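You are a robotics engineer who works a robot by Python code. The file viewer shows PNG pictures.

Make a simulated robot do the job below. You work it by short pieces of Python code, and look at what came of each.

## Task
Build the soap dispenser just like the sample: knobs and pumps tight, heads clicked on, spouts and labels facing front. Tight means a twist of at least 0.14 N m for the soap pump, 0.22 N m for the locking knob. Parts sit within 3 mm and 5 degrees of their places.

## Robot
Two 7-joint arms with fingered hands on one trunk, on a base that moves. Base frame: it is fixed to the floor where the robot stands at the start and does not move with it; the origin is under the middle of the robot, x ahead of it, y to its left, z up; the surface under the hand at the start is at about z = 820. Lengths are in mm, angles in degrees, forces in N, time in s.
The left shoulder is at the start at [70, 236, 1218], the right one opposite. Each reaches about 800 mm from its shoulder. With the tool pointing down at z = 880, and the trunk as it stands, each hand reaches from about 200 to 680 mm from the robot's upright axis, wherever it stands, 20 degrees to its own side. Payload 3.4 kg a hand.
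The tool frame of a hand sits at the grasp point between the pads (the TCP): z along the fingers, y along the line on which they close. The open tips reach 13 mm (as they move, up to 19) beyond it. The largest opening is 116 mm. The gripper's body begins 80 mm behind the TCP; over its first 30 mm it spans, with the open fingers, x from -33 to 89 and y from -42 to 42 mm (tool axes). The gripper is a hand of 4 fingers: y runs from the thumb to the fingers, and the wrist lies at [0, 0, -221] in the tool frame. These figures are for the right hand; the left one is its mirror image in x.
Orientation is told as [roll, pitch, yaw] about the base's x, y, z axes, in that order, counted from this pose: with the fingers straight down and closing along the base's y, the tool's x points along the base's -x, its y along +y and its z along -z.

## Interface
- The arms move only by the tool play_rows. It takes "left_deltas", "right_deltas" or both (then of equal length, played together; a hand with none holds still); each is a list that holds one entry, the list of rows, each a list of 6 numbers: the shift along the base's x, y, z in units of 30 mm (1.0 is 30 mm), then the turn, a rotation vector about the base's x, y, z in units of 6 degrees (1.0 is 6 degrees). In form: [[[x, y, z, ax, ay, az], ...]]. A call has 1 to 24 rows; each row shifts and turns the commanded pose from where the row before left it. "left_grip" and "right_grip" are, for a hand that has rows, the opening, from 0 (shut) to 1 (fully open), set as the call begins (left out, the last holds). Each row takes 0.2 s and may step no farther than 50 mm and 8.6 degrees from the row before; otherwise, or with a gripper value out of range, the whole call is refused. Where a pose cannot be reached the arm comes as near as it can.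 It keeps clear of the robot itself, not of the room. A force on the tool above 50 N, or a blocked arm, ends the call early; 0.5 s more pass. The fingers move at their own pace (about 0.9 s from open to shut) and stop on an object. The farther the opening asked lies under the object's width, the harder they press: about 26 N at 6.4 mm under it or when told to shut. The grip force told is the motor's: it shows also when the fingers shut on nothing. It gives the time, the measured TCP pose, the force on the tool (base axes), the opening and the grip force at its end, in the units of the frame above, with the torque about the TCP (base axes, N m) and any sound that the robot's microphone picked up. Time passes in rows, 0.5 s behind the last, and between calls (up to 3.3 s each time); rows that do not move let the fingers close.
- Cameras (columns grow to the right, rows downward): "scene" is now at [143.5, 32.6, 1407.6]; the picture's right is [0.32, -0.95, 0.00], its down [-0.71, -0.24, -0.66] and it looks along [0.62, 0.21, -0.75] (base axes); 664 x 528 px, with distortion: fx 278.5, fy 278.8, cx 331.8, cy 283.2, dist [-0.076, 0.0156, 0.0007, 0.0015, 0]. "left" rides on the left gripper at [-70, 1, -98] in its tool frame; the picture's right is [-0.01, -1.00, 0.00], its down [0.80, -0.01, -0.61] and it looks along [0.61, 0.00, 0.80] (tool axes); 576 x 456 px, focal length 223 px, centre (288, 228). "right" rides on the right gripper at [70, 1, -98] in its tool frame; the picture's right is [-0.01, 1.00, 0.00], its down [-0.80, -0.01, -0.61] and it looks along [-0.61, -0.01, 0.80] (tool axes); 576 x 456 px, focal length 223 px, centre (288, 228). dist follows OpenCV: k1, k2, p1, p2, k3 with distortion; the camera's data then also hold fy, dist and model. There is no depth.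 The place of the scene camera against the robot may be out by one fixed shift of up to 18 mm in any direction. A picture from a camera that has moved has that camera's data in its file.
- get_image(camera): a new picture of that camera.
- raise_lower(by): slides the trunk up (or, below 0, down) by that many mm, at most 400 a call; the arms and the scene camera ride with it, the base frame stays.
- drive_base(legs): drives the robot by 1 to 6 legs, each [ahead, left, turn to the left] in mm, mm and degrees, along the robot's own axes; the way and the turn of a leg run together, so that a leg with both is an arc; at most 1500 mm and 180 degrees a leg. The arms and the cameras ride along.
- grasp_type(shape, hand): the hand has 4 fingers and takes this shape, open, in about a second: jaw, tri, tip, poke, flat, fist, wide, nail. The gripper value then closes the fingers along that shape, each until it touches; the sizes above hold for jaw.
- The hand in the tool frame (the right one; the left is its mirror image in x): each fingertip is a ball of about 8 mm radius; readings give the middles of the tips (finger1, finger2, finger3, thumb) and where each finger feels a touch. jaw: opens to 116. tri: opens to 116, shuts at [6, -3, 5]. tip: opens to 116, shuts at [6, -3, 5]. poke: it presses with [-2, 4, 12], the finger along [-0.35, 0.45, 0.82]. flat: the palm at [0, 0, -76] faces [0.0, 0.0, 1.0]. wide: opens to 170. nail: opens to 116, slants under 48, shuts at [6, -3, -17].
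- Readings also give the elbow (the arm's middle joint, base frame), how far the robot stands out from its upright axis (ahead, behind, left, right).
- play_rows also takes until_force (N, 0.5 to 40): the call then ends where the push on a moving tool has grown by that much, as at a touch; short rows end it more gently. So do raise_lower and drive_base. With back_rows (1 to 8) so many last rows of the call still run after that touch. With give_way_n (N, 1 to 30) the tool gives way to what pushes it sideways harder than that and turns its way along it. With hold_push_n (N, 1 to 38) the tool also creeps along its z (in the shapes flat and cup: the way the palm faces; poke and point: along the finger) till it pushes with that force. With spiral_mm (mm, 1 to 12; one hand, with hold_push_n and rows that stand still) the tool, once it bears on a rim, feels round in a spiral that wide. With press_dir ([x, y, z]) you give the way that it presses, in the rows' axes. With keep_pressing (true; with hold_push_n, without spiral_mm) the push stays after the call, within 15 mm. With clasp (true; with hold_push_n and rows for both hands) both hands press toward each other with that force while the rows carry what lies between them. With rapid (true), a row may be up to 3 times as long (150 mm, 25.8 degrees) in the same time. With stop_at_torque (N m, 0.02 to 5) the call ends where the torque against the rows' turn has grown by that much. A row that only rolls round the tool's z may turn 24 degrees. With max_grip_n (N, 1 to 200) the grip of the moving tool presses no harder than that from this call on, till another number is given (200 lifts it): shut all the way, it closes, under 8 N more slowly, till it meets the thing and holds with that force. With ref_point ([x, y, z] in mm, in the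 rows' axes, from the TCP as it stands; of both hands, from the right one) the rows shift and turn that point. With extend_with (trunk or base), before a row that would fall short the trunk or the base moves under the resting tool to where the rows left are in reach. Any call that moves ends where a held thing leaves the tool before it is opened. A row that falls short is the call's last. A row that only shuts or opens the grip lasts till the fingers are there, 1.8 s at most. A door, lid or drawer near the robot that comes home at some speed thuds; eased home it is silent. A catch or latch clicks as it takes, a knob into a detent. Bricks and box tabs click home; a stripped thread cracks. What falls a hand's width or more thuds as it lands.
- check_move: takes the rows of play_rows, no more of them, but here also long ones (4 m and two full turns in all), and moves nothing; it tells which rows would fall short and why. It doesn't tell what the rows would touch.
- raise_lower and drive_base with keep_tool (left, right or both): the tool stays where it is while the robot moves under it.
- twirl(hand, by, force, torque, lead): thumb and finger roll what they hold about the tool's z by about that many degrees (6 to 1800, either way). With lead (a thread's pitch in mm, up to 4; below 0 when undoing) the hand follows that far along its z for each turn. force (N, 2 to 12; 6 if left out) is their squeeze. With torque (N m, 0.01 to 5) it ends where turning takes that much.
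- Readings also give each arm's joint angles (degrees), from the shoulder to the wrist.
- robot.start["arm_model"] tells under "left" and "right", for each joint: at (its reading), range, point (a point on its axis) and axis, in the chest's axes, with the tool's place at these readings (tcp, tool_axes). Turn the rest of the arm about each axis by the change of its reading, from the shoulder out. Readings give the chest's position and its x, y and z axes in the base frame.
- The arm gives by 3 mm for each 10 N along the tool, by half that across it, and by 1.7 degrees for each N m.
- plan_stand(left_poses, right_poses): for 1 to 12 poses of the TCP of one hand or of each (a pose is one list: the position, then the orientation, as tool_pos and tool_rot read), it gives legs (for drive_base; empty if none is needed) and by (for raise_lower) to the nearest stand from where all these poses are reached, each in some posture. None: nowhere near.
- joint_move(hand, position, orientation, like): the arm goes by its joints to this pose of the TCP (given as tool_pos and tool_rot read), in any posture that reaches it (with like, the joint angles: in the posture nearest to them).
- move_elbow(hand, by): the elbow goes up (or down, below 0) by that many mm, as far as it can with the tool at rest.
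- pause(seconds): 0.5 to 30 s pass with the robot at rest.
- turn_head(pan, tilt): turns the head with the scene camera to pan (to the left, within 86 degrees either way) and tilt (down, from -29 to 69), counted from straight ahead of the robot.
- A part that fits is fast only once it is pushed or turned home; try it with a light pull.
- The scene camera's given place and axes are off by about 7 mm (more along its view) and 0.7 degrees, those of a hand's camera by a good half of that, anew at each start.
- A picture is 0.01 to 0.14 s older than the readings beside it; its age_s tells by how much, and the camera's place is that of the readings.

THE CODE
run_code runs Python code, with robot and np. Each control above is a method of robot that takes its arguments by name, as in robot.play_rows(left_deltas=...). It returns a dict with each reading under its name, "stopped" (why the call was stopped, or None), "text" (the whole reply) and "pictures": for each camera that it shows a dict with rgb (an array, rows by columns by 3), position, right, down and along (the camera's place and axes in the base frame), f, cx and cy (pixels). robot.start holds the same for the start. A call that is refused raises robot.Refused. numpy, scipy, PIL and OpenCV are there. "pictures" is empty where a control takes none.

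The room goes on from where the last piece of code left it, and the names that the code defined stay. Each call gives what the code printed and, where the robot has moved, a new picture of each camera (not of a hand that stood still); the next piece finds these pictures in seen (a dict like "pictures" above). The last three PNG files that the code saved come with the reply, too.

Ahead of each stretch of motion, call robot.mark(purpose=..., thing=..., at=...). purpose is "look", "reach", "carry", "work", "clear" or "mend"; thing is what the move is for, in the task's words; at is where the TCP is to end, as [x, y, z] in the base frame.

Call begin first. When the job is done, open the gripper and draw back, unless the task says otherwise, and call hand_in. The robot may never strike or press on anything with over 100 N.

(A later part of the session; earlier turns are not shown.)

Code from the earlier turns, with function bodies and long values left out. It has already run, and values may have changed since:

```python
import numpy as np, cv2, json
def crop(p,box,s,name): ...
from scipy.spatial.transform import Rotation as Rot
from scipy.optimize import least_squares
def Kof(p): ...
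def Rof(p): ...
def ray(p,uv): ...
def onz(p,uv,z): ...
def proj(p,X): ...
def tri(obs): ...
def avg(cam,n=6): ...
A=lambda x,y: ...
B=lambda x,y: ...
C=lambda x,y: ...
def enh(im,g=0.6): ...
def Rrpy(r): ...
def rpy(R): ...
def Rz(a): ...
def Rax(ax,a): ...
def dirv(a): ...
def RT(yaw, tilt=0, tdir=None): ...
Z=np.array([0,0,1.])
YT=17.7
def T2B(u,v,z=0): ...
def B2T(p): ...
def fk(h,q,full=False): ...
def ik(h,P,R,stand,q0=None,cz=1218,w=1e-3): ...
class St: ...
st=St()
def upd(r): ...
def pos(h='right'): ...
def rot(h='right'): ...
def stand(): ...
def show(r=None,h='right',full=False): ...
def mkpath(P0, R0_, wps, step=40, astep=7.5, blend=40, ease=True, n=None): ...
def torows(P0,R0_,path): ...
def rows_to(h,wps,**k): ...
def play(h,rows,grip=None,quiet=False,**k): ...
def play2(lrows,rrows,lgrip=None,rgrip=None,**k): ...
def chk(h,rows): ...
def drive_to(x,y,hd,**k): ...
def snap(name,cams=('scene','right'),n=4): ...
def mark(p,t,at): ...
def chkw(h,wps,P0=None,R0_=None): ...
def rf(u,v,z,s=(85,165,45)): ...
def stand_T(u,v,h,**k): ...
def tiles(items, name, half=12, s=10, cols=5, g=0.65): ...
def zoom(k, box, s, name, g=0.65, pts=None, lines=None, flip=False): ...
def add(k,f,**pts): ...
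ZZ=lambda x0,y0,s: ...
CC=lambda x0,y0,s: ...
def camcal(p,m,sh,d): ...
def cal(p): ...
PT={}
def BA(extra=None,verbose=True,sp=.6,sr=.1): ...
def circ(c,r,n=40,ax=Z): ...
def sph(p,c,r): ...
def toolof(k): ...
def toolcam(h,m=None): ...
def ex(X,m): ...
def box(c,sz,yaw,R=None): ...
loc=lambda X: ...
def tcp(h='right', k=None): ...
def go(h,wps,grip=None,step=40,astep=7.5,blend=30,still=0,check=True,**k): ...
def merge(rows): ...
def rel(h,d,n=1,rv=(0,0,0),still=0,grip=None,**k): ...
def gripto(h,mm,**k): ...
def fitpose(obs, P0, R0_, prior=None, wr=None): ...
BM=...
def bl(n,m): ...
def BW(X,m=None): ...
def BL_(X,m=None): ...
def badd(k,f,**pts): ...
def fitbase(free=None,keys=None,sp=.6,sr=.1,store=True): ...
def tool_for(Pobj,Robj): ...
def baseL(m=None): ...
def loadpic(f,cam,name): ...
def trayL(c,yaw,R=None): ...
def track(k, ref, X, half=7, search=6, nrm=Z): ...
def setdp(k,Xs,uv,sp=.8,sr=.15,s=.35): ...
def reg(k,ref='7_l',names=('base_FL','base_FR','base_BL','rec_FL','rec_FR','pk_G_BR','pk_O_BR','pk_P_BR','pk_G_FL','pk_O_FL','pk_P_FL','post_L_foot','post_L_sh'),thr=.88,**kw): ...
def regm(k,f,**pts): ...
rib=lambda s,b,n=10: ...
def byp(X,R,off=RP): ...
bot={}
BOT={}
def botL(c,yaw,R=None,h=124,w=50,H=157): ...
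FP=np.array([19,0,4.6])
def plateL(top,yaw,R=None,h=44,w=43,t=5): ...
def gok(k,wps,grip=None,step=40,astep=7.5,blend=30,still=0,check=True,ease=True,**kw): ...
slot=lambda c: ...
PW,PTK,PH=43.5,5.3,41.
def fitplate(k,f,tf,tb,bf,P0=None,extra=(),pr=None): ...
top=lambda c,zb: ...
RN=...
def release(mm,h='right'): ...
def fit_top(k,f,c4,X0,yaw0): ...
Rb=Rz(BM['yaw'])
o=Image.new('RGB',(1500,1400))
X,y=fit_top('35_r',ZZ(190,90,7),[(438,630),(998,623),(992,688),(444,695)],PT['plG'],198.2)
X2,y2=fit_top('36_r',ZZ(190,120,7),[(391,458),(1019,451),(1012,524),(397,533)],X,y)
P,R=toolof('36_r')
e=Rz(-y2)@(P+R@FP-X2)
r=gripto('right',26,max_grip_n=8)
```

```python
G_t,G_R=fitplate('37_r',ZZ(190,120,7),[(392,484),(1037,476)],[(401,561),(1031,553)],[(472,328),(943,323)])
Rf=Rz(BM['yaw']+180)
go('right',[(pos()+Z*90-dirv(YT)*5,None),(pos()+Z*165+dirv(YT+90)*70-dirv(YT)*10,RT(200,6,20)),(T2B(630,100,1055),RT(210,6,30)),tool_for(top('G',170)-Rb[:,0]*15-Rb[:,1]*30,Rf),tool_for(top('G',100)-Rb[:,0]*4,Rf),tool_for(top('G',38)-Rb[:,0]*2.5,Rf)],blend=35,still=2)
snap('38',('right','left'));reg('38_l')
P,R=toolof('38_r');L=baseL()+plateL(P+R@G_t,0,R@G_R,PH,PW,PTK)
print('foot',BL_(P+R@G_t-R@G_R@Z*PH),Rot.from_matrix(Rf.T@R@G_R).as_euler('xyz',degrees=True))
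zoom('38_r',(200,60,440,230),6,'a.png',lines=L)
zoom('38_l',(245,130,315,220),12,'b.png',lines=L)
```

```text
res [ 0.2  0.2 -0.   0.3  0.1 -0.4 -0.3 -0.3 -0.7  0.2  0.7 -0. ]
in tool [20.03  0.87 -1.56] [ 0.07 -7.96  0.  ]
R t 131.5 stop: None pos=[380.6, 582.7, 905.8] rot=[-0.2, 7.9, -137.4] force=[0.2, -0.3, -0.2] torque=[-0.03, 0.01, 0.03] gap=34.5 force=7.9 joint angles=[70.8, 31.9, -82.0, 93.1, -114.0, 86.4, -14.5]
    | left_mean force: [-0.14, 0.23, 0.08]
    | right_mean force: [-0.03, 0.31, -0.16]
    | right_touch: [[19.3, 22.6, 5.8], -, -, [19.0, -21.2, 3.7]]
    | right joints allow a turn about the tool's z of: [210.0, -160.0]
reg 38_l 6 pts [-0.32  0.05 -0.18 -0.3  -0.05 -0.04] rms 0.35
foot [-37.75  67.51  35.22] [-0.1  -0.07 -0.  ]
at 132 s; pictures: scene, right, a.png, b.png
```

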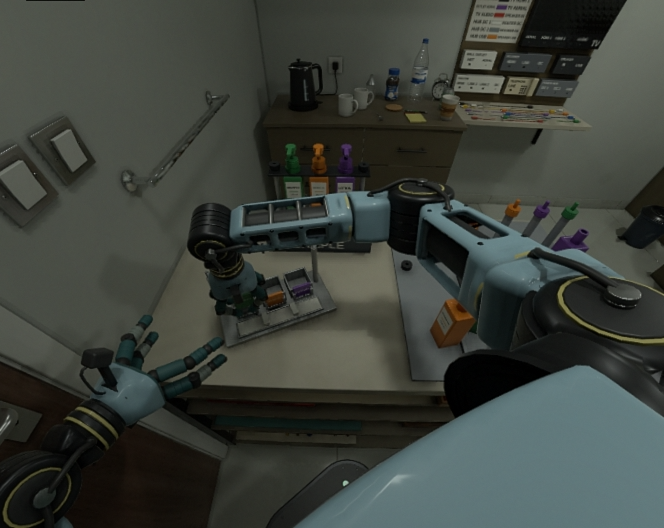

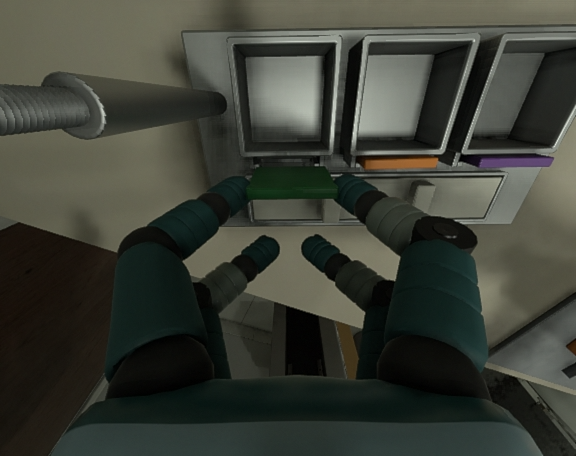

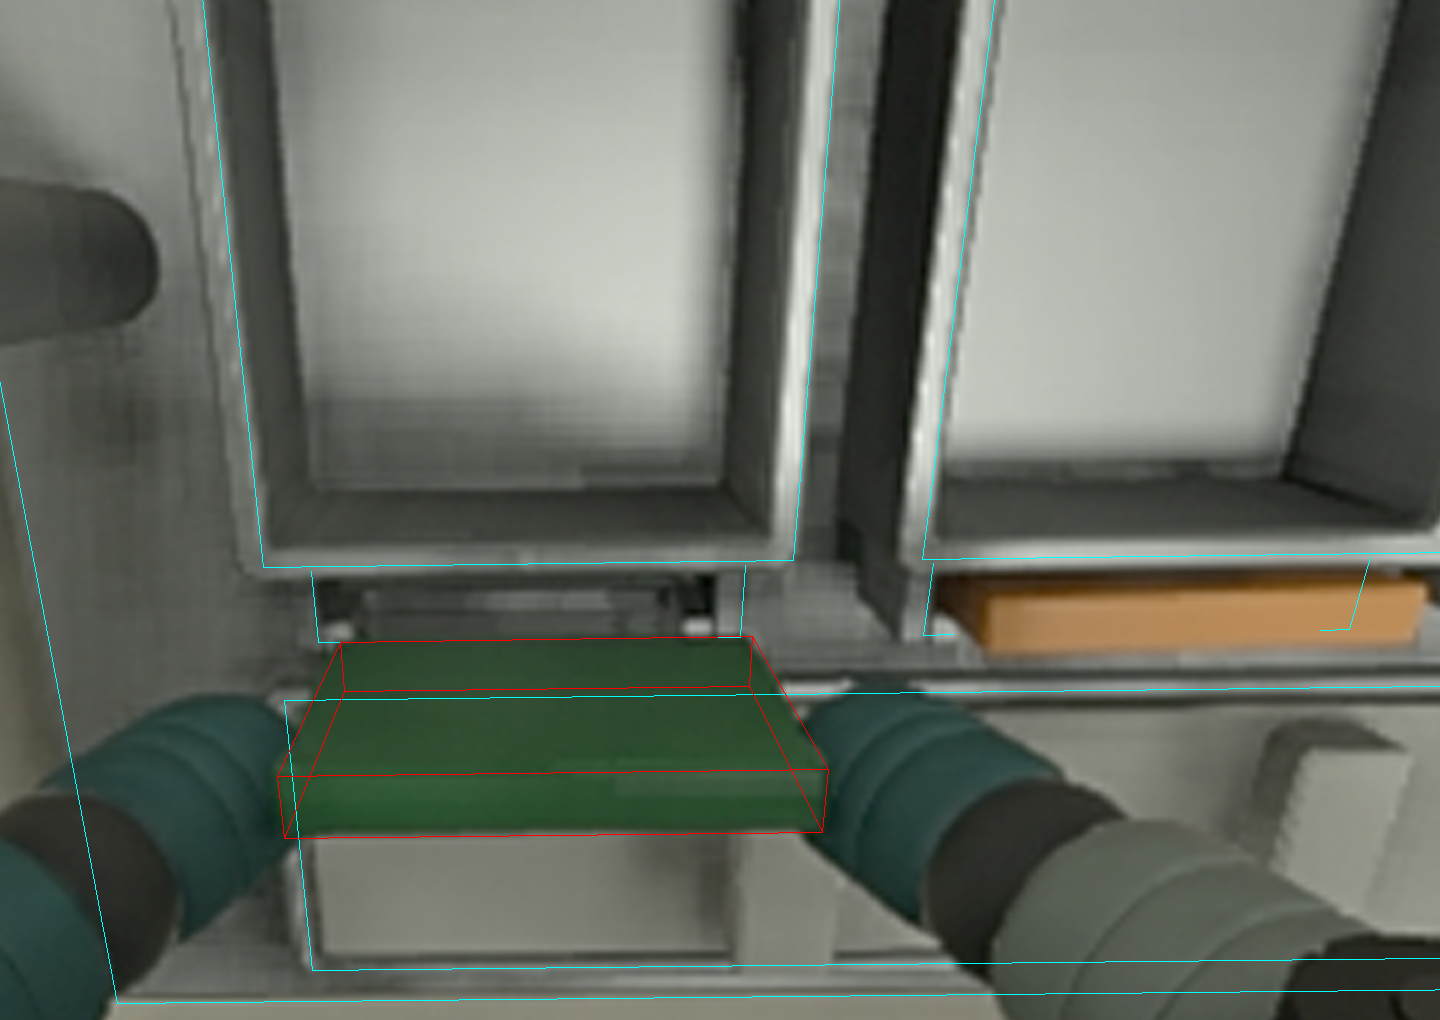

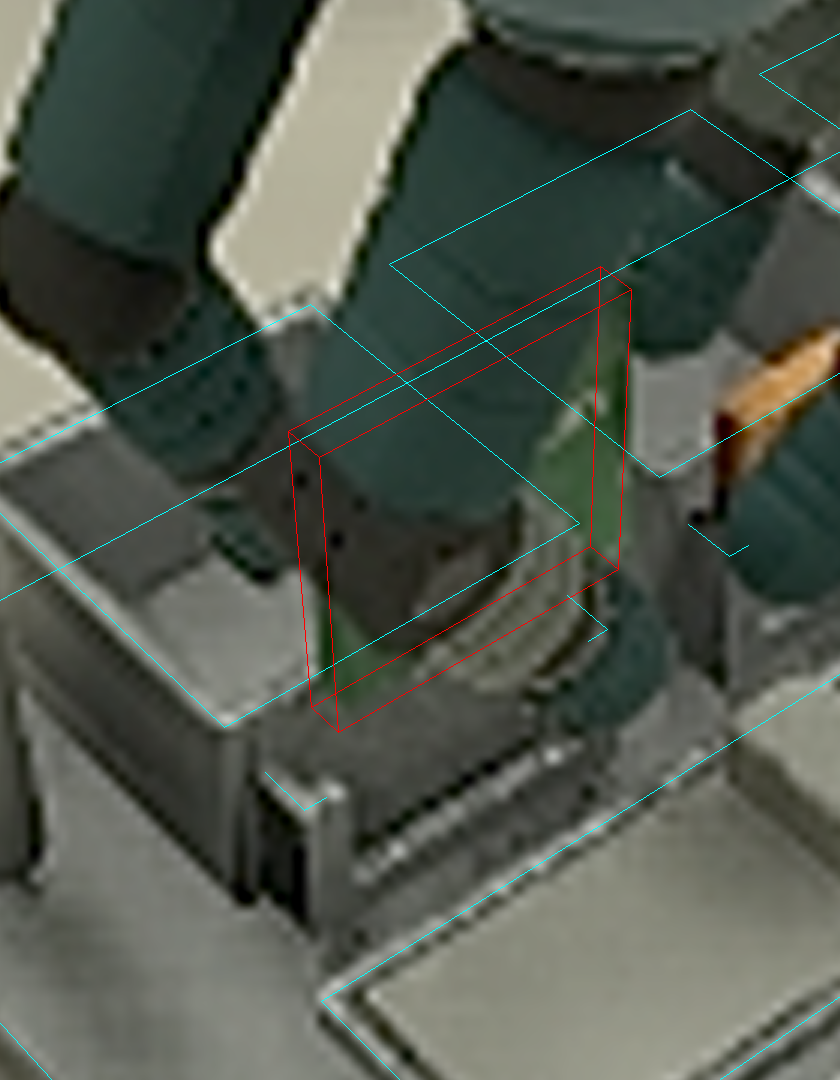

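```python
zoom('38_r',(170,20,576,180),3.8,'a.png',g=.8)
zoom('38_r',(0,55,240,155),6,'b.png',g=.8,lines=baseL())
```

```text
at 132 s; pictures: a.png, b.png
```

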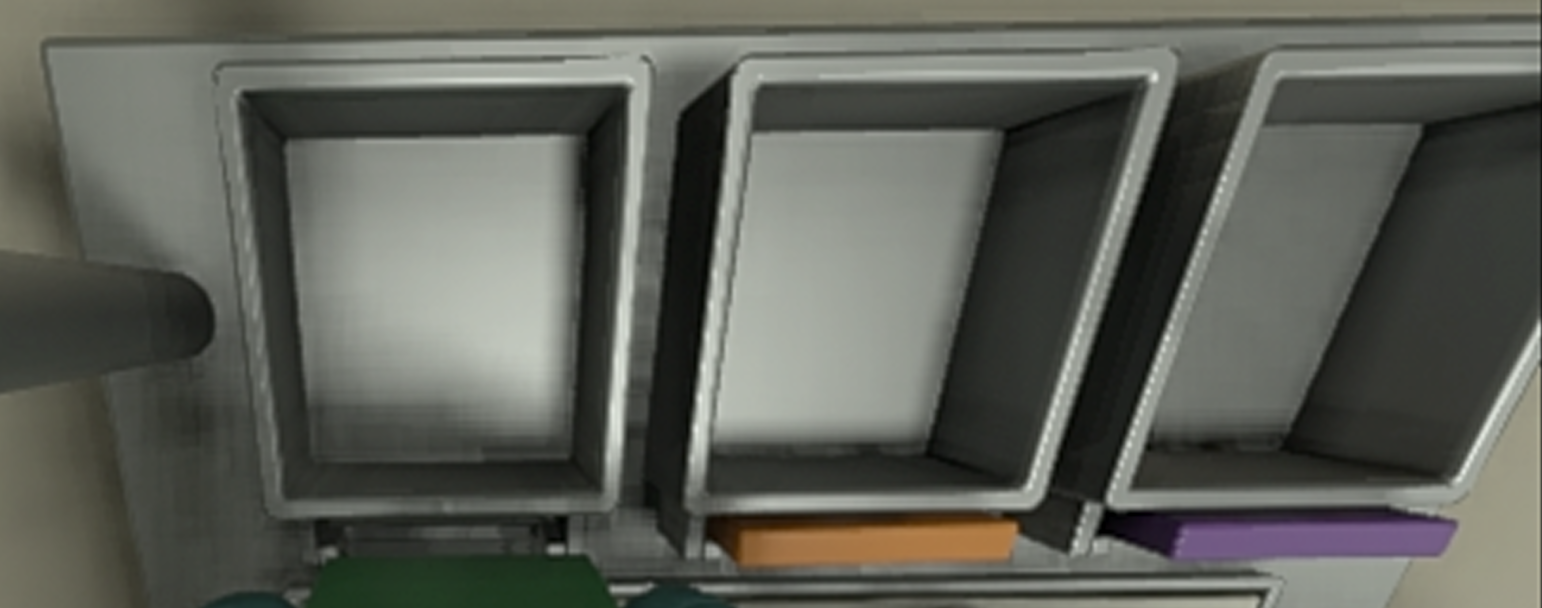

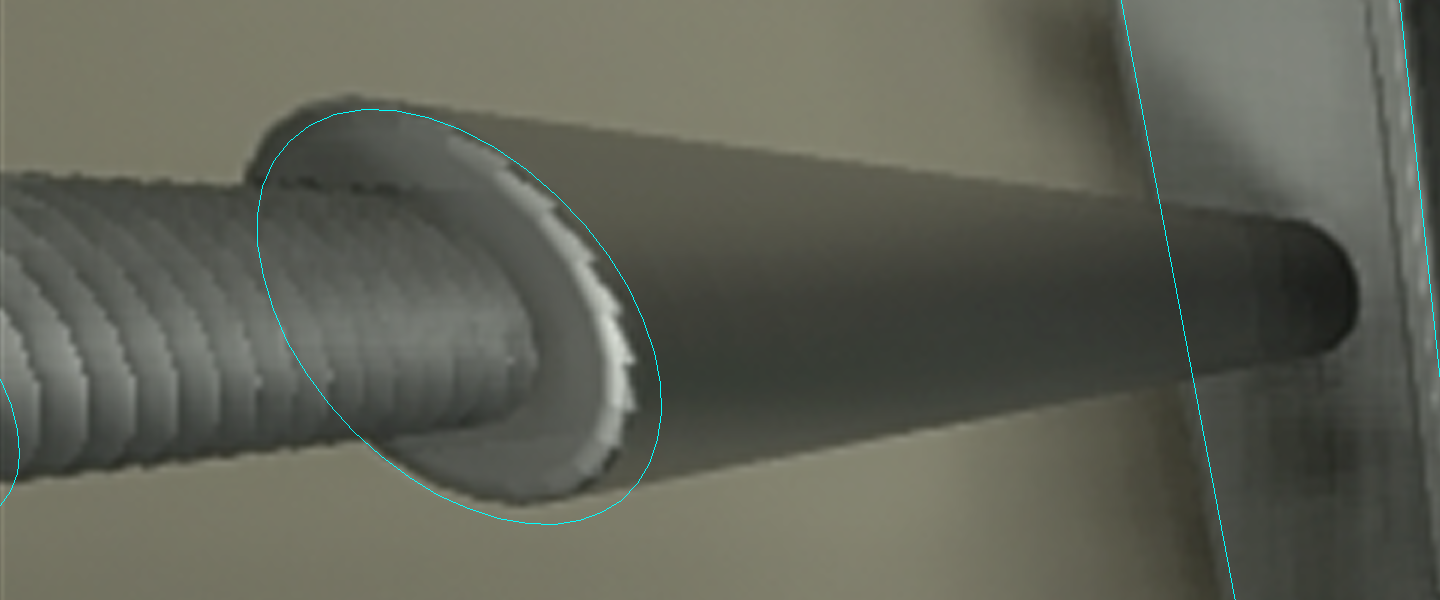

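```python
badd('38_r',ZZ(170,20,3.8),base_BL=(44,42),pk_G_BL=(226,79),pk_G_BR=(641,72),pk_O_BL=(746,71),pk_O_BR=(1163,63),pk_P_BL=(1274,63),pk_G_FL=(275,507),pk_G_FR=(609,504),pk_O_FL=(694,502),pk_O_FR=(1036,499),pk_P_FL=(1118,497),pk_P_FR=(1459,493),rec_BR=(1277,582))
badd('38_r',ZZ(0,55,6),post_L_sh=(438,302))
badd('38_r',ZZ(200,60,6),lip_G_L=(335,633),lip_G_R=(700,629),rec_BL=(277,697),rec_FL=(305,968))
fitbase();Rb=Rz(BM['yaw']);Rf=Rz(BM['yaw']+180)
c=cal('38_r');f=ZZ(170,20,3.8)
print('inner top',BL_(onz(c,[f(238,93),f(628,86),f(600,495),f(286,498)],BM['z']+BM['ph'])),'floor',BL_(onz(c,[f(285,139),f(586,135),f(571,458),f(311,461)],BM['z'])))
P,R=toolof('38_r');print('foot',BL_(P+R@G_t-R@G_R@Z*PH),'pinch',BL_(P+R@FP),BL_(pos()+rot()@FP))
```

```text
{'x': 468.19, 'y': 572.89, 'z': 832.79, 'yaw': 42.67, 'af': -98.58, 'ab': 38.63, 'W': 132.98, 'r0': -90.82, 'r1': -50.45, 'rl': 101.91, 'rh': 4.32, 'pit': 69.61, 'ha': 27.88, 'hb': 27.9, 'ph': 31.73, 'pb': 117.35, 'pt': 139.24, 'ps': 119.48, 'la': -37.98, 'lb': 20.96, 'lh': 22.9, 'cb': 24.31, 'ca': -30.04}
0_l 0.43 [-0.69  0.68  0.17  0.1   0.17  0.07] []
23_r 0.49 [ 0.16 -0.83 -0.81 -0.1   0.08 -0.11] [('rec_FL', [-0.5, -1.8]), ('pk_P_BR', [1.1, -0.5])]
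2_l 0.82 [-0.18  0.4   1.06  0.31  0.02  0.02] [('base_FR', [0.1, -1.1]), ('post_R_foot', [1.1, 1.3])]
38_r 0.43 [ 0.01 -1.39  0.24  0.32 -0.14  0.04] [('pk_O_BR', [1.3, -0.1]), ('pk_O_FR', [-1.3, -0.1])]
7_l 0.39 [-0.76 -0.07 -1.24 -0.09  0.06 -0.04] [('base_FR', [-0.3, -0.9]), ('pk_G_BL', [-1.2, -0.6])]
7_r 0.23 [ 0.62  0.34 -0.42  0.01 -0.09  0.03] []
7_s 0.44 [-0.2   0.2   0.21  0.06  0.05  0.05] [('rec_BL', [-0.9, 0.2])]
8_r 0.4 [ 0.28 -0.31 -0.01 -0.01 -0.03  0.01] []
9b_r 0.46 [ 0.72  0.51  0.59  0.01 -0.03  0.04] [('pk_O_BL', [-0.1, -0.9])]
inner top [[ 26.24  96.28  31.73]
 [ 26.33  43.64  31.73]
 [-26.53  43.38  31.73]
 [-26.43  95.36  31.73]] floor [[ 25.74  95.41   0.  ]
 [ 25.65  44.88   0.  ]
 [-25.27  44.38   0.  ]
 [-25.25  95.7    0.  ]]
foot [-38.12  66.61  35.75] pinch [-38.45  67.34  70.52] [-38.3   66.57  71.06]
at 132 s; pictures: none, as the robot has not moved
```

```python
yb=BM['yaw']
gok('38_r',[byp(BW([-35.2,70.2,68]),RT(yb+180,8,yb),FP),byp(BW([-34.8,70.2,62]),RT(yb+180,8,yb),FP),byp(BW([-34.2,70.2,62]),RT(yb+180,14,yb),FP)],step=3,astep=3,blend=1,ease=False,until_force=3)
P,R=tcp();print('pinch',BL_(P+R@FP))
snap('39',('right',));reg('39_r','38_r',RN,thr=.85);P,R=toolof('39_r');e=BL_(P+R@FP);print('pinch',e)
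zoom('39_r',(200,120,400,240),7,'a.png',lines=baseL(),g=.5)
```

```text
R t 133.2 stop: None pos=[382.2, 590.5, 895.5] rot=[0.1, 13.6, -137.3] force=[0.0, -1.1, -0.4] torque=[0.01, 0.03, 0.01] gap=34.5 force=8.2 joint angles=[70.2, 31.6, -84.3, 95.1, -120.6, 84.1, -10.8]
    | right_touch: [[19.3, 23.2, 5.1], -, -, [19.4, -21.0, 3.6]]
    | right joints allow a turn about the tool's z of: [210.0, -170.0]
pinch [-32.54  72.04  63.1 ]
reg 39_r 12 pts [ 1.02 -0.46 -0.96  0.23  0.06  0.03] rms 0.31
pinch [-32.69  72.22  62.49]
at 133 s; pictures: scene, right, a.png
```

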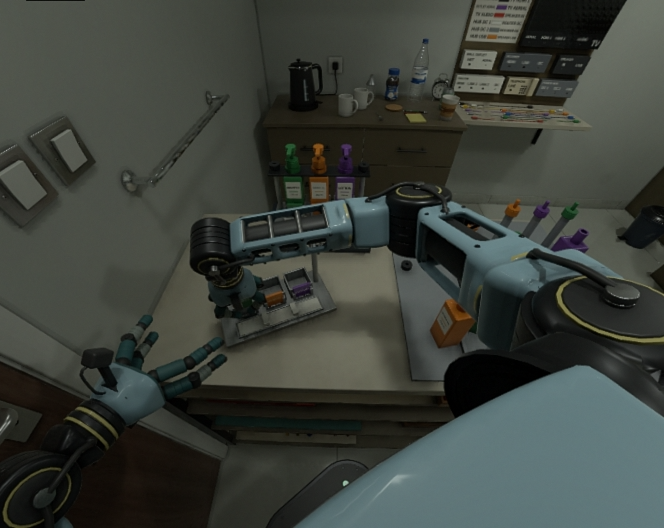

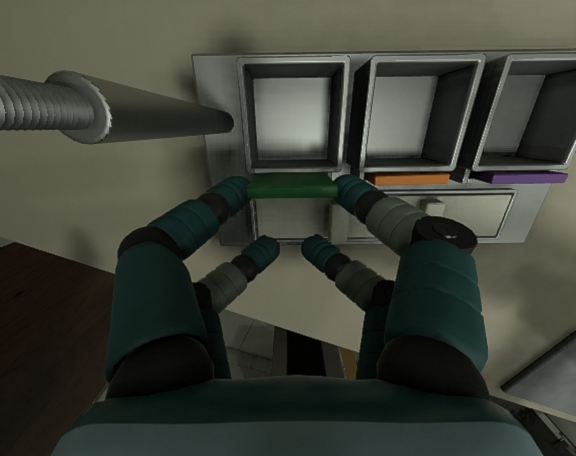

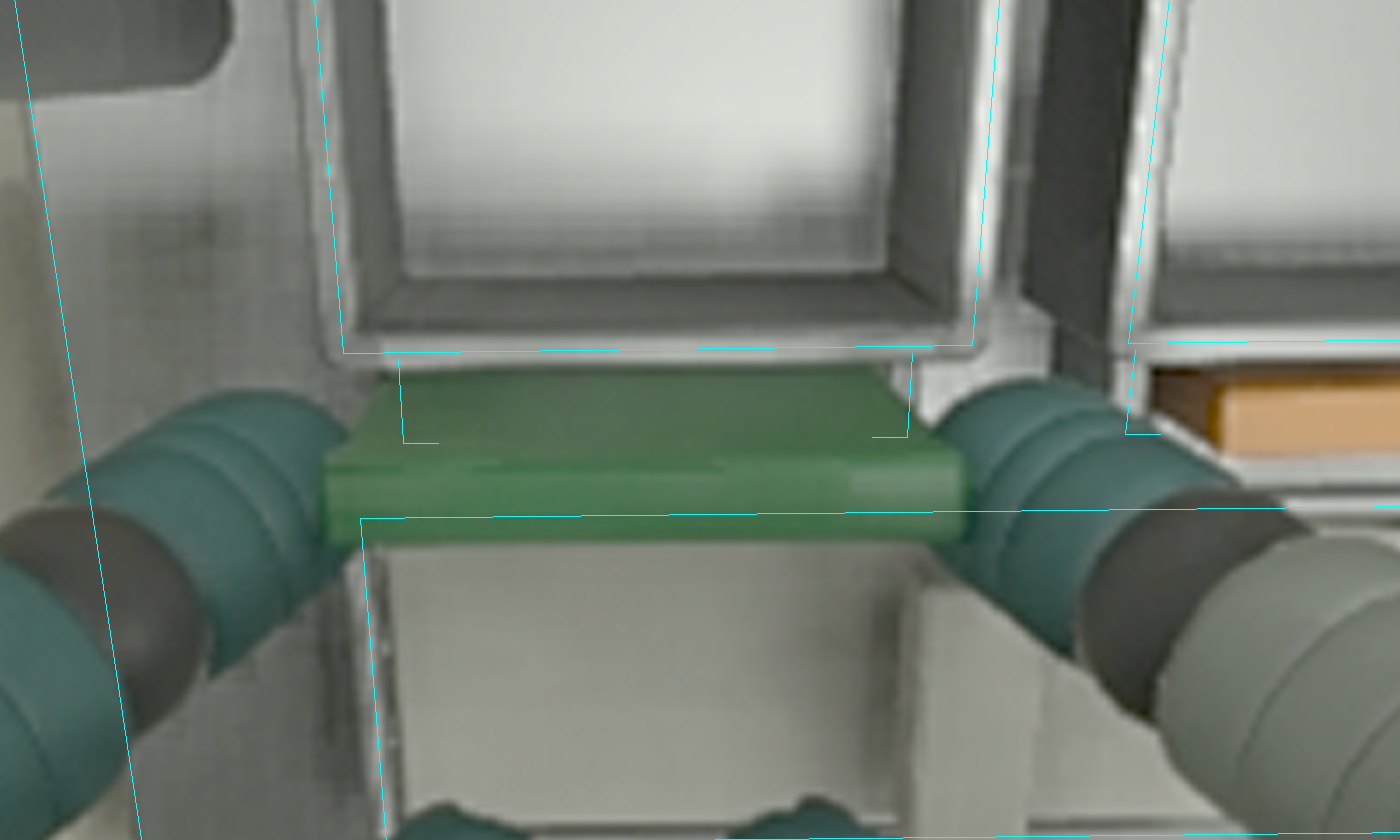

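```python
st.cmd=None
_play=play
def play(h,rows,grip=None,quiet=False,gain=None,**k):
    r=_play(h,rows,grip,quiet,**k)
    if h=='right':
        Pm,Rm=tcp()
        if r['stopped'] or st.cmd is None or any(a in k for a in('hold_push_n','give_way_n','ref_point')): st.cmd=(Pm,Rm)
        else:
            P,R=st.cmd;a=np.array(rows,float)
            for x in a: P=P+x[:3]*30;R=Rot.from_rotvec(np.radians(x[3:]*6)).as_matrix()@R
            L=np.linalg.norm(a[:,:3]*30,axis=1).sum();g=gain if gain is not None else(0.15 if L>60 else .35 if L>1 else 0)
            if np.linalg.norm(r['right_contact_force'])>3: g=0
            if not quiet: print('    lag',Pm-P)
            st.cmd=(P+g*(Pm-P),Rot.from_rotvec(g*Rot.from_matrix(Rm@R.T).as_rotvec()).as_matrix()@R)
    return r
def go(h,wps,grip=None,step=40,astep=7.5,blend=30,still=0,check=True,ease=True,**k):
    P,R=st.cmd if (h=='right' and st.cmd is not None) else tcp(h);rows=torows(P,R,mkpath(P,R,wps,step=step,astep=astep,blend=blend,ease=ease))
    if check:
        t=robot.check_move(**{h+'_deltas':[merge(rows)]})['text']
        if 'every row' not in t: raise Exception(t[:500])
    return play(h,rows+[[0]*6]*still,grip,**k)
P,R=toolof('39_r');st.cmd=(P+Rb@[.4,.5,.5],R)
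go('right',[byp(BW([-34.3,70.3,62]),RT(yb+180,17,yb),FP),byp(BW([-34.3,70.3,34]),RT(yb+180,17,yb),FP)],step=2.5,astep=3,blend=0,ease=False,until_force=2.5)
P,R=tcp();print('pinch',BL_(P+R@FP))
snap('40',('right','left'))
zoom('40_r',(200,120,400,240),6,'a.png',g=.5)
zoom('40_l',(245,130,315,220),9,'b.png')
```

```text
R t 135.0 stop: stopped in row 6 (right hand): the force on the tool changed by as much as was asked; the commanded pose now lies on the row's line, as far along as the tool got pos=[382.1, 588.5, 888.5] rot=[0.2, 16.9, -137.3] force=[-1.3, 0.3, 2.0] torque=[0.0, 0.01, 0.05] gap=34.9 force=8.1 joint angles=[69.4, 32.7, -85.9, 97.9, -125.1, 82.9, -7.9]
    | right_touch: [[18.5, 21.9, 4.0], -, -, [18.7, -22.1, 3.6]]
    | right joints allow a turn about the tool's z of: [210.0, -170.0]
    | stopped in row 6 (right hand): the force on the tool changed by as much as was asked; the commanded pose now lies on the row's line, as far along as the tool got
pinch [-33.33  69.33  57.21]
at 135 s; pictures: scene, right, a.png, b.png
```

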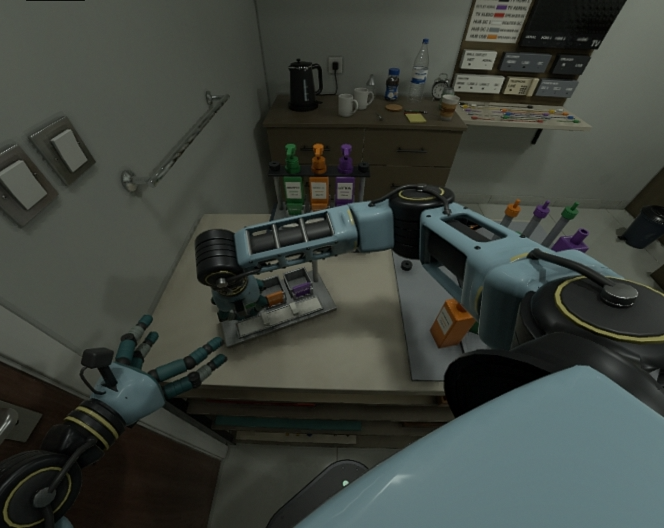

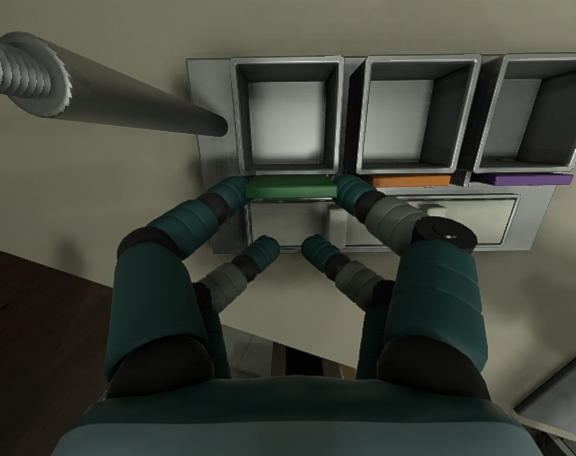

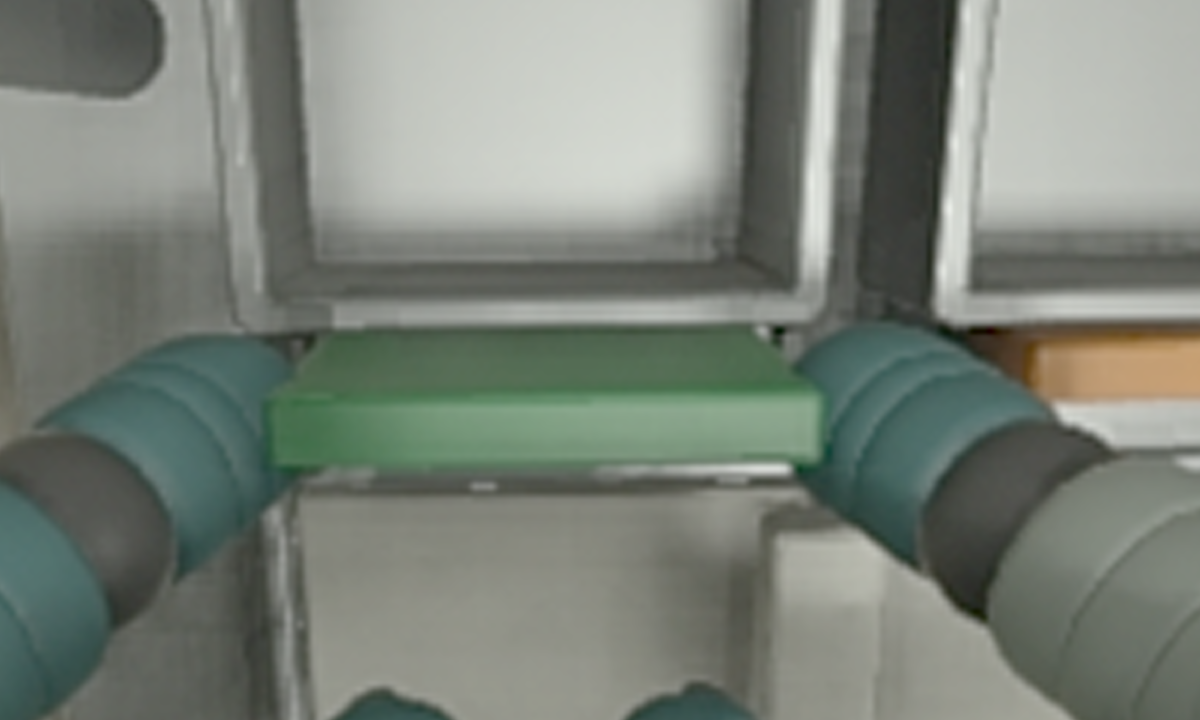

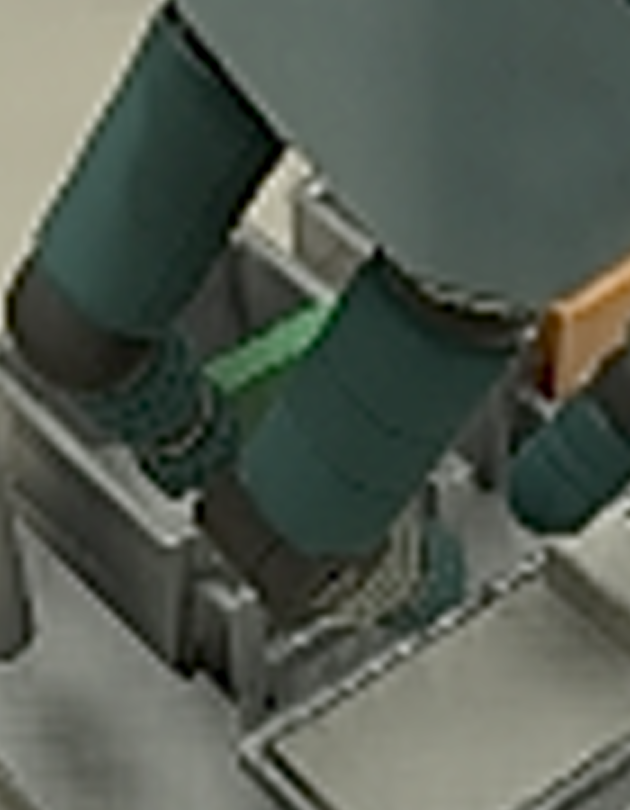

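```python
P,R=st.cmd;p0=P+R@FP;R2=Rax(dirv(yb-90),6)@R
go('right',[byp(p0+Z*2.5,R,FP),byp(p0+Z*2.5+Rb@[-2.2,0.6,0],R2,FP)],step=3,astep=3,blend=0,ease=False)
P,R=tcp();print('pinch',BL_(P+R@FP))
r=play('right',[[0,0,-2.5/30,0,0,0]]*10,until_force=2.5);P,R=tcp();print('pinch',BL_(P+R@FP))
snap('41',('right','left'))
zoom('41_r',(200,120,400,240),6,'a.png',g=.5)
```

```text
R t 136.0 stop: None pos=[380.1, 587.6, 888.6] rot=[0.1, 23.0, -137.4] force=[-0.6, -0.4, -0.3] torque=[0.03, -0.01, -0.01] gap=34.9 force=7.9 joint angles=[69.1, 33.3, -88.1, 102.3, -132.4, 82.8, -2.7]
    | right_touch: [[18.6, 22.1, 4.6], -, -, [18.8, -22.1, 4.3]]
    | right joints allow a turn about the tool's z of: [200.0, -180.0]
    lag [-1.02  0.22 -0.97]
pinch [-36.13  70.74  58.76]
R t 138.2 stop: stopped in row 8 (right hand): the force on the tool changed by as much as was asked; the commanded pose now lies on the row's line, as far along as the tool got pos=[380.5, 586.7, 874.1] rot=[0.1, 23.0, -137.3] force=[1.6, 2.0, -0.4] torque=[-0.05, 0.01, 0.0] gap=34.9 force=8.2 joint angles=[67.8, 33.0, -89.0, 101.2, -133.8, 81.2, -2.4]
    | right_touch: [[18.5, 21.8, 4.3], -, -, [19.3, -22.0, 3.8]]
    | right joints allow a turn about the tool's z of: [200.0, -190.0]
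    | stopped in row 8 (right hand): the force on the tool changed by as much as was asked; the commanded pose now lies on the row's line, as far along as the tool got
pinch [-35.71  70.12  44.7 ]
at 138 s; pictures: scene, right, a.png
```

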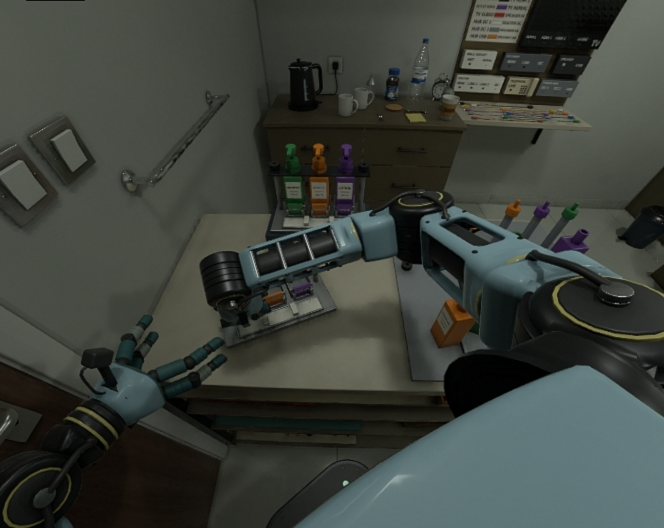

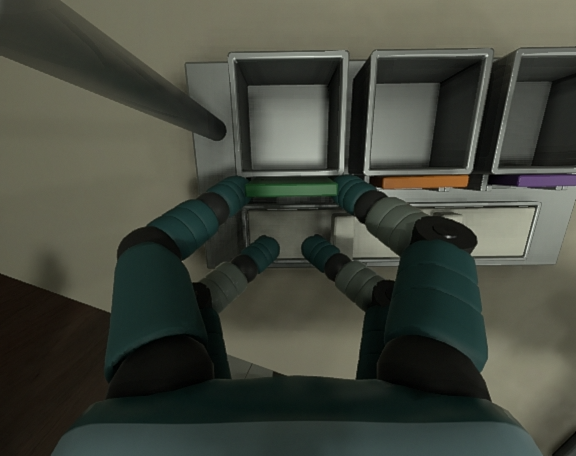

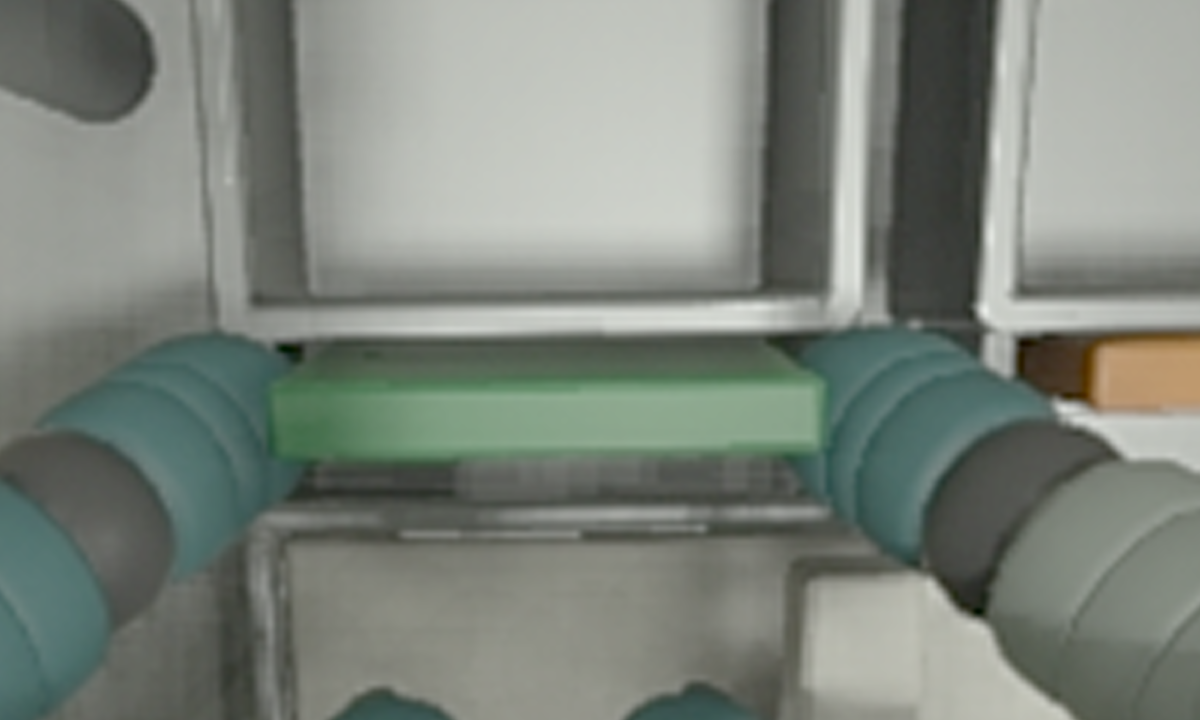

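```python
r=play('right',[np.r_[Rb@[0.9,0,-.5]/30,0,0,0].tolist()]*2,quiet=True)
r=play('right',[[0,0,-1.5/30,0,0,0]]*6,until_force=3);P,R=tcp();print('pinch',BL_(P+R@FP))
mark('clear','name plate (shampoo)',pos()+Z*60)
release(48)
def botfit():
    for n,ob in bot.items():
        def ff(x): return np.r_[np.concatenate([proj(cal(k),np.r_[x[:2],825.5]+Rz(x[2])@(np.array(c)*23))-np.array(uv) for k,uv,c in ob]),(x[:2]-PT['neck'+n][:2])*3]
        s=least_squares(ff,BOT[n][:3]);BOT[n]=s.x;print(n,B2T(s.x[:2]),s.x[2:])
botfit()
g,o=BOT['G'],BOT['O']
print('O in G frame',((box(np.r_[o[:2],0],(48,48,0),o[2])[0]-np.r_[g[:2],0])@Rz(g[2]))[:4,:2])
snap('42',('right',))
zoom('42_r',(200,120,400,240),6,'a.png',g=.5)
```

```text
R t 140.4 stop: stopped in row 6 (right hand): the force on the tool changed by as much as was asked; the commanded pose now lies on the row's line, as far along as the tool got pos=[380.4, 588.5, 869.5] rot=[0.0, 23.1, -137.4] force=[-0.6, -1.2, 2.0] torque=[0.07, -0.02, 0.0] gap=34.9 force=7.7 joint angles=[67.4, 32.6, -89.2, 100.1, -134.3, 80.4, -2.6]
    | right_touch: [[19.0, 22.4, 4.6], -, -, [18.7, -22.7, 4.5]]
    | right joints allow a turn about the tool's z of: [200.0, -190.0]
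    | stopped in row 6 (right hand): the force on the tool changed by as much as was asked; the commanded pose now lies on the row's line, as far along as the tool got
pinch [-34.58  71.19  39.46]
R t 141.8 stop: None pos=[379.9, 588.3, 869.4] rot=[0.0, 23.0, -137.4] force=[-2.4, 2.9, 2.2] torque=[-0.01, 0.01, -0.1] gap=46.5 force=0.1 joint angles=[67.4, 32.5, -89.2, 100.1, -134.2, 80.6, -2.4]
    | left_mean force: [-0.27, 0.05, -0.03]
    | right_mean force: [-0.77, 0.93, 0.95]
    | right_touch: [-, [-22.9, 29.9, 11.3], -, -]
    | right joints allow a turn about the tool's z of: [200.0, -190.0]
    lag [-1.11 -0.01  0.08]
tips [[18.4, 32.2, 5.3], [-19.1, 27.5, 3.8], [-18.6, -32.1, 5.4], [19.3, -31.8, 5.3]]
Traceback (most recent call last):
  File "code74", line 5, in <module>
    release(48)
    ~~~~~~~^^^^
  File "code54", line 4, in release
    if t and any(x is not None for x in t): raise Exception('still touching %s'%t)
                                            ^^^^^^^^^^^^^^^^^^^^^^^^^^^^^^^^^^^^^^
Exception: still touching [None, [-22.9, 29.9, 11.3], None, None]
at 142 s; pictures: scene, right
```

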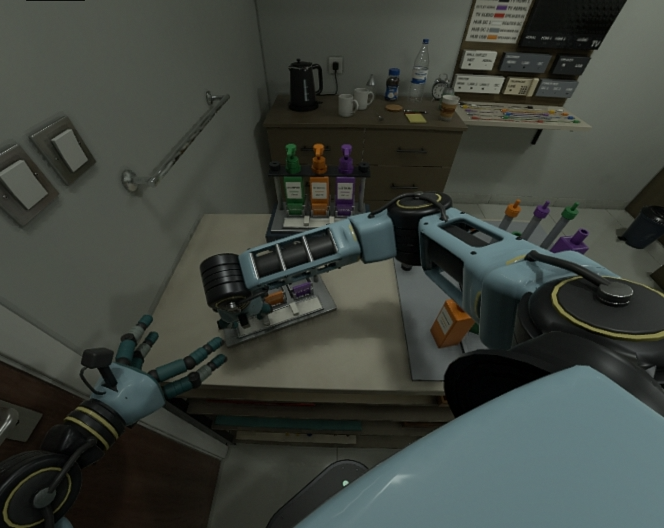

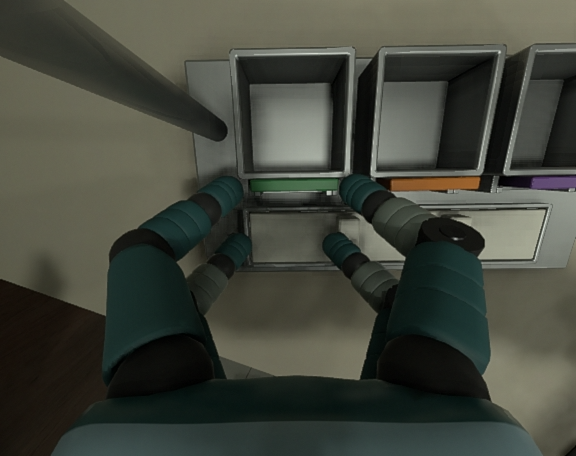

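```python
r=rel('right',[0,0,30],2)
def botfit():
    for n,ob in bot.items():
        def ff(x): return np.r_[np.concatenate([proj(cal(k),np.r_[x[:2],825.5]+Rz(x[2])@(np.array(c)*23))-np.array(uv) for k,uv,c in ob]),(x[:2]-PT['neck'+n][:2])*3]
        s=least_squares(ff,BOT[n][:3]);BOT[n]=s.x;print(n,B2T(s.x[:2]),s.x[2:])
botfit()
g,o=BOT['G'],BOT['O']
print('O in G frame',((box(np.r_[o[:2],0],(48,48,0),o[2])[0]-np.r_[g[:2],0])@Rz(g[2]))[:4,:2])
pk=lambda c:BW([0,{'G':1,'O':0,'P':-1}[c]*BM['pit'],0])
Xg=np.r_[g[:2],933];Rg=RT(g[2]+180)
chkw('right',[(BW([-40,50,200]),RT(215)),(T2B(600,50,1040),RT(190)),(Xg+Z*100,Rg),(Xg,Rg),(Xg+Z*200,Rg),(T2B(600,100,1130),RT(160)),(pk('G')+Z*290,RT(yb+90)),(pk('G')+Z*107,RT(yb+90))]);
```

```text
R t 142.8 stop: None pos=[382.4, 589.1, 898.7] rot=[0.1, 23.1, -137.5] force=[-0.1, -0.2, -0.1] torque=[0.01, -0.01, -0.03] gap=48.2 force=0.2 joint angles=[69.8, 33.4, -87.3, 102.7, -131.6, 83.8, -3.1]
    | right joints allow a turn about the tool's z of: [200.0, -180.0]
    lag [ 0.78 -0.18 -1.12]
P [ 720.65 -353.32] [23.99]
G [546.72 -89.37] [-2.44]
O [511.83  -6.53] [25.93]
O in G frame [[-70.99  33.23]
 [-28.76  56.04]
 [-51.57  98.27]
 [-93.8   75.46]]
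CHK every row is in reach
at 143 s; pictures: scene, right
```

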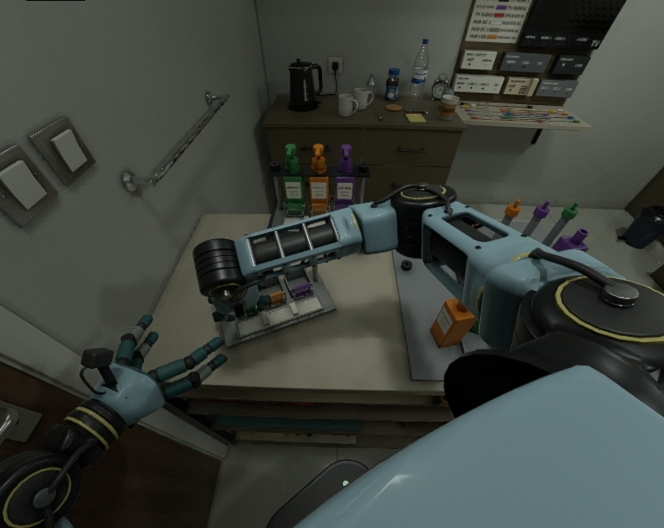

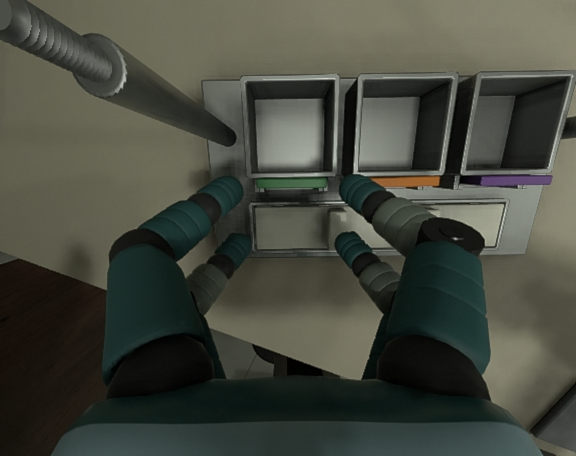

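```python
mark('reach','shampoo bottle',Xg)
go('right',[(pos()+Z*80,None),(BW([-55,45,205]),RT(218,10,42)),(T2B(600,100,1045),RT(198)),(Xg+Z*105,Rg),(Xg+Z*34,Rg)],grip=64/116,blend=35,still=1)
snap('43',('right','left'));reg('43_l')
def botL(c,yaw,R=None,h=122,w=47.5,H=157):
    R=Rz(yaw) if R is None else R;c=np.array(c)
    return box(c+R@Z*h/2,(w,w,h),0,R)+[circ(c+R@Z*H,11.5,ax=R@Z),circ(c+R@Z*h,11.5,ax=R@Z)]
zoom('43_r',(170,70,410,340),5,'a.png',lines=botL(np.r_[g[:2],825.5],g[2]))
zoom('43_l',(250,120,400,260),6,'b.png')
```

```text
R t 147.9 stop: None pos=[549.0, 83.0, 965.0] rot=[0.2, 0.0, 177.9] force=[-0.1, 0.3, 0.4] torque=[-0.02, -0.03, -0.01] gap=63.6 force=0.1 joint angles=[76.8, 137.3, -91.1, 127.3, -88.6, 76.3, -40.5]
    | right joints allow a turn about the tool's z of: [210.0, -130.0]
    lag [ 0.64  1.69 -2.35]
reg 43_l 7 pts [ 0.28 -0.08 -0.43  0.01  0.   -0.02] rms 0.1
at 148 s; pictures: scene, right, a.png, b.png
```

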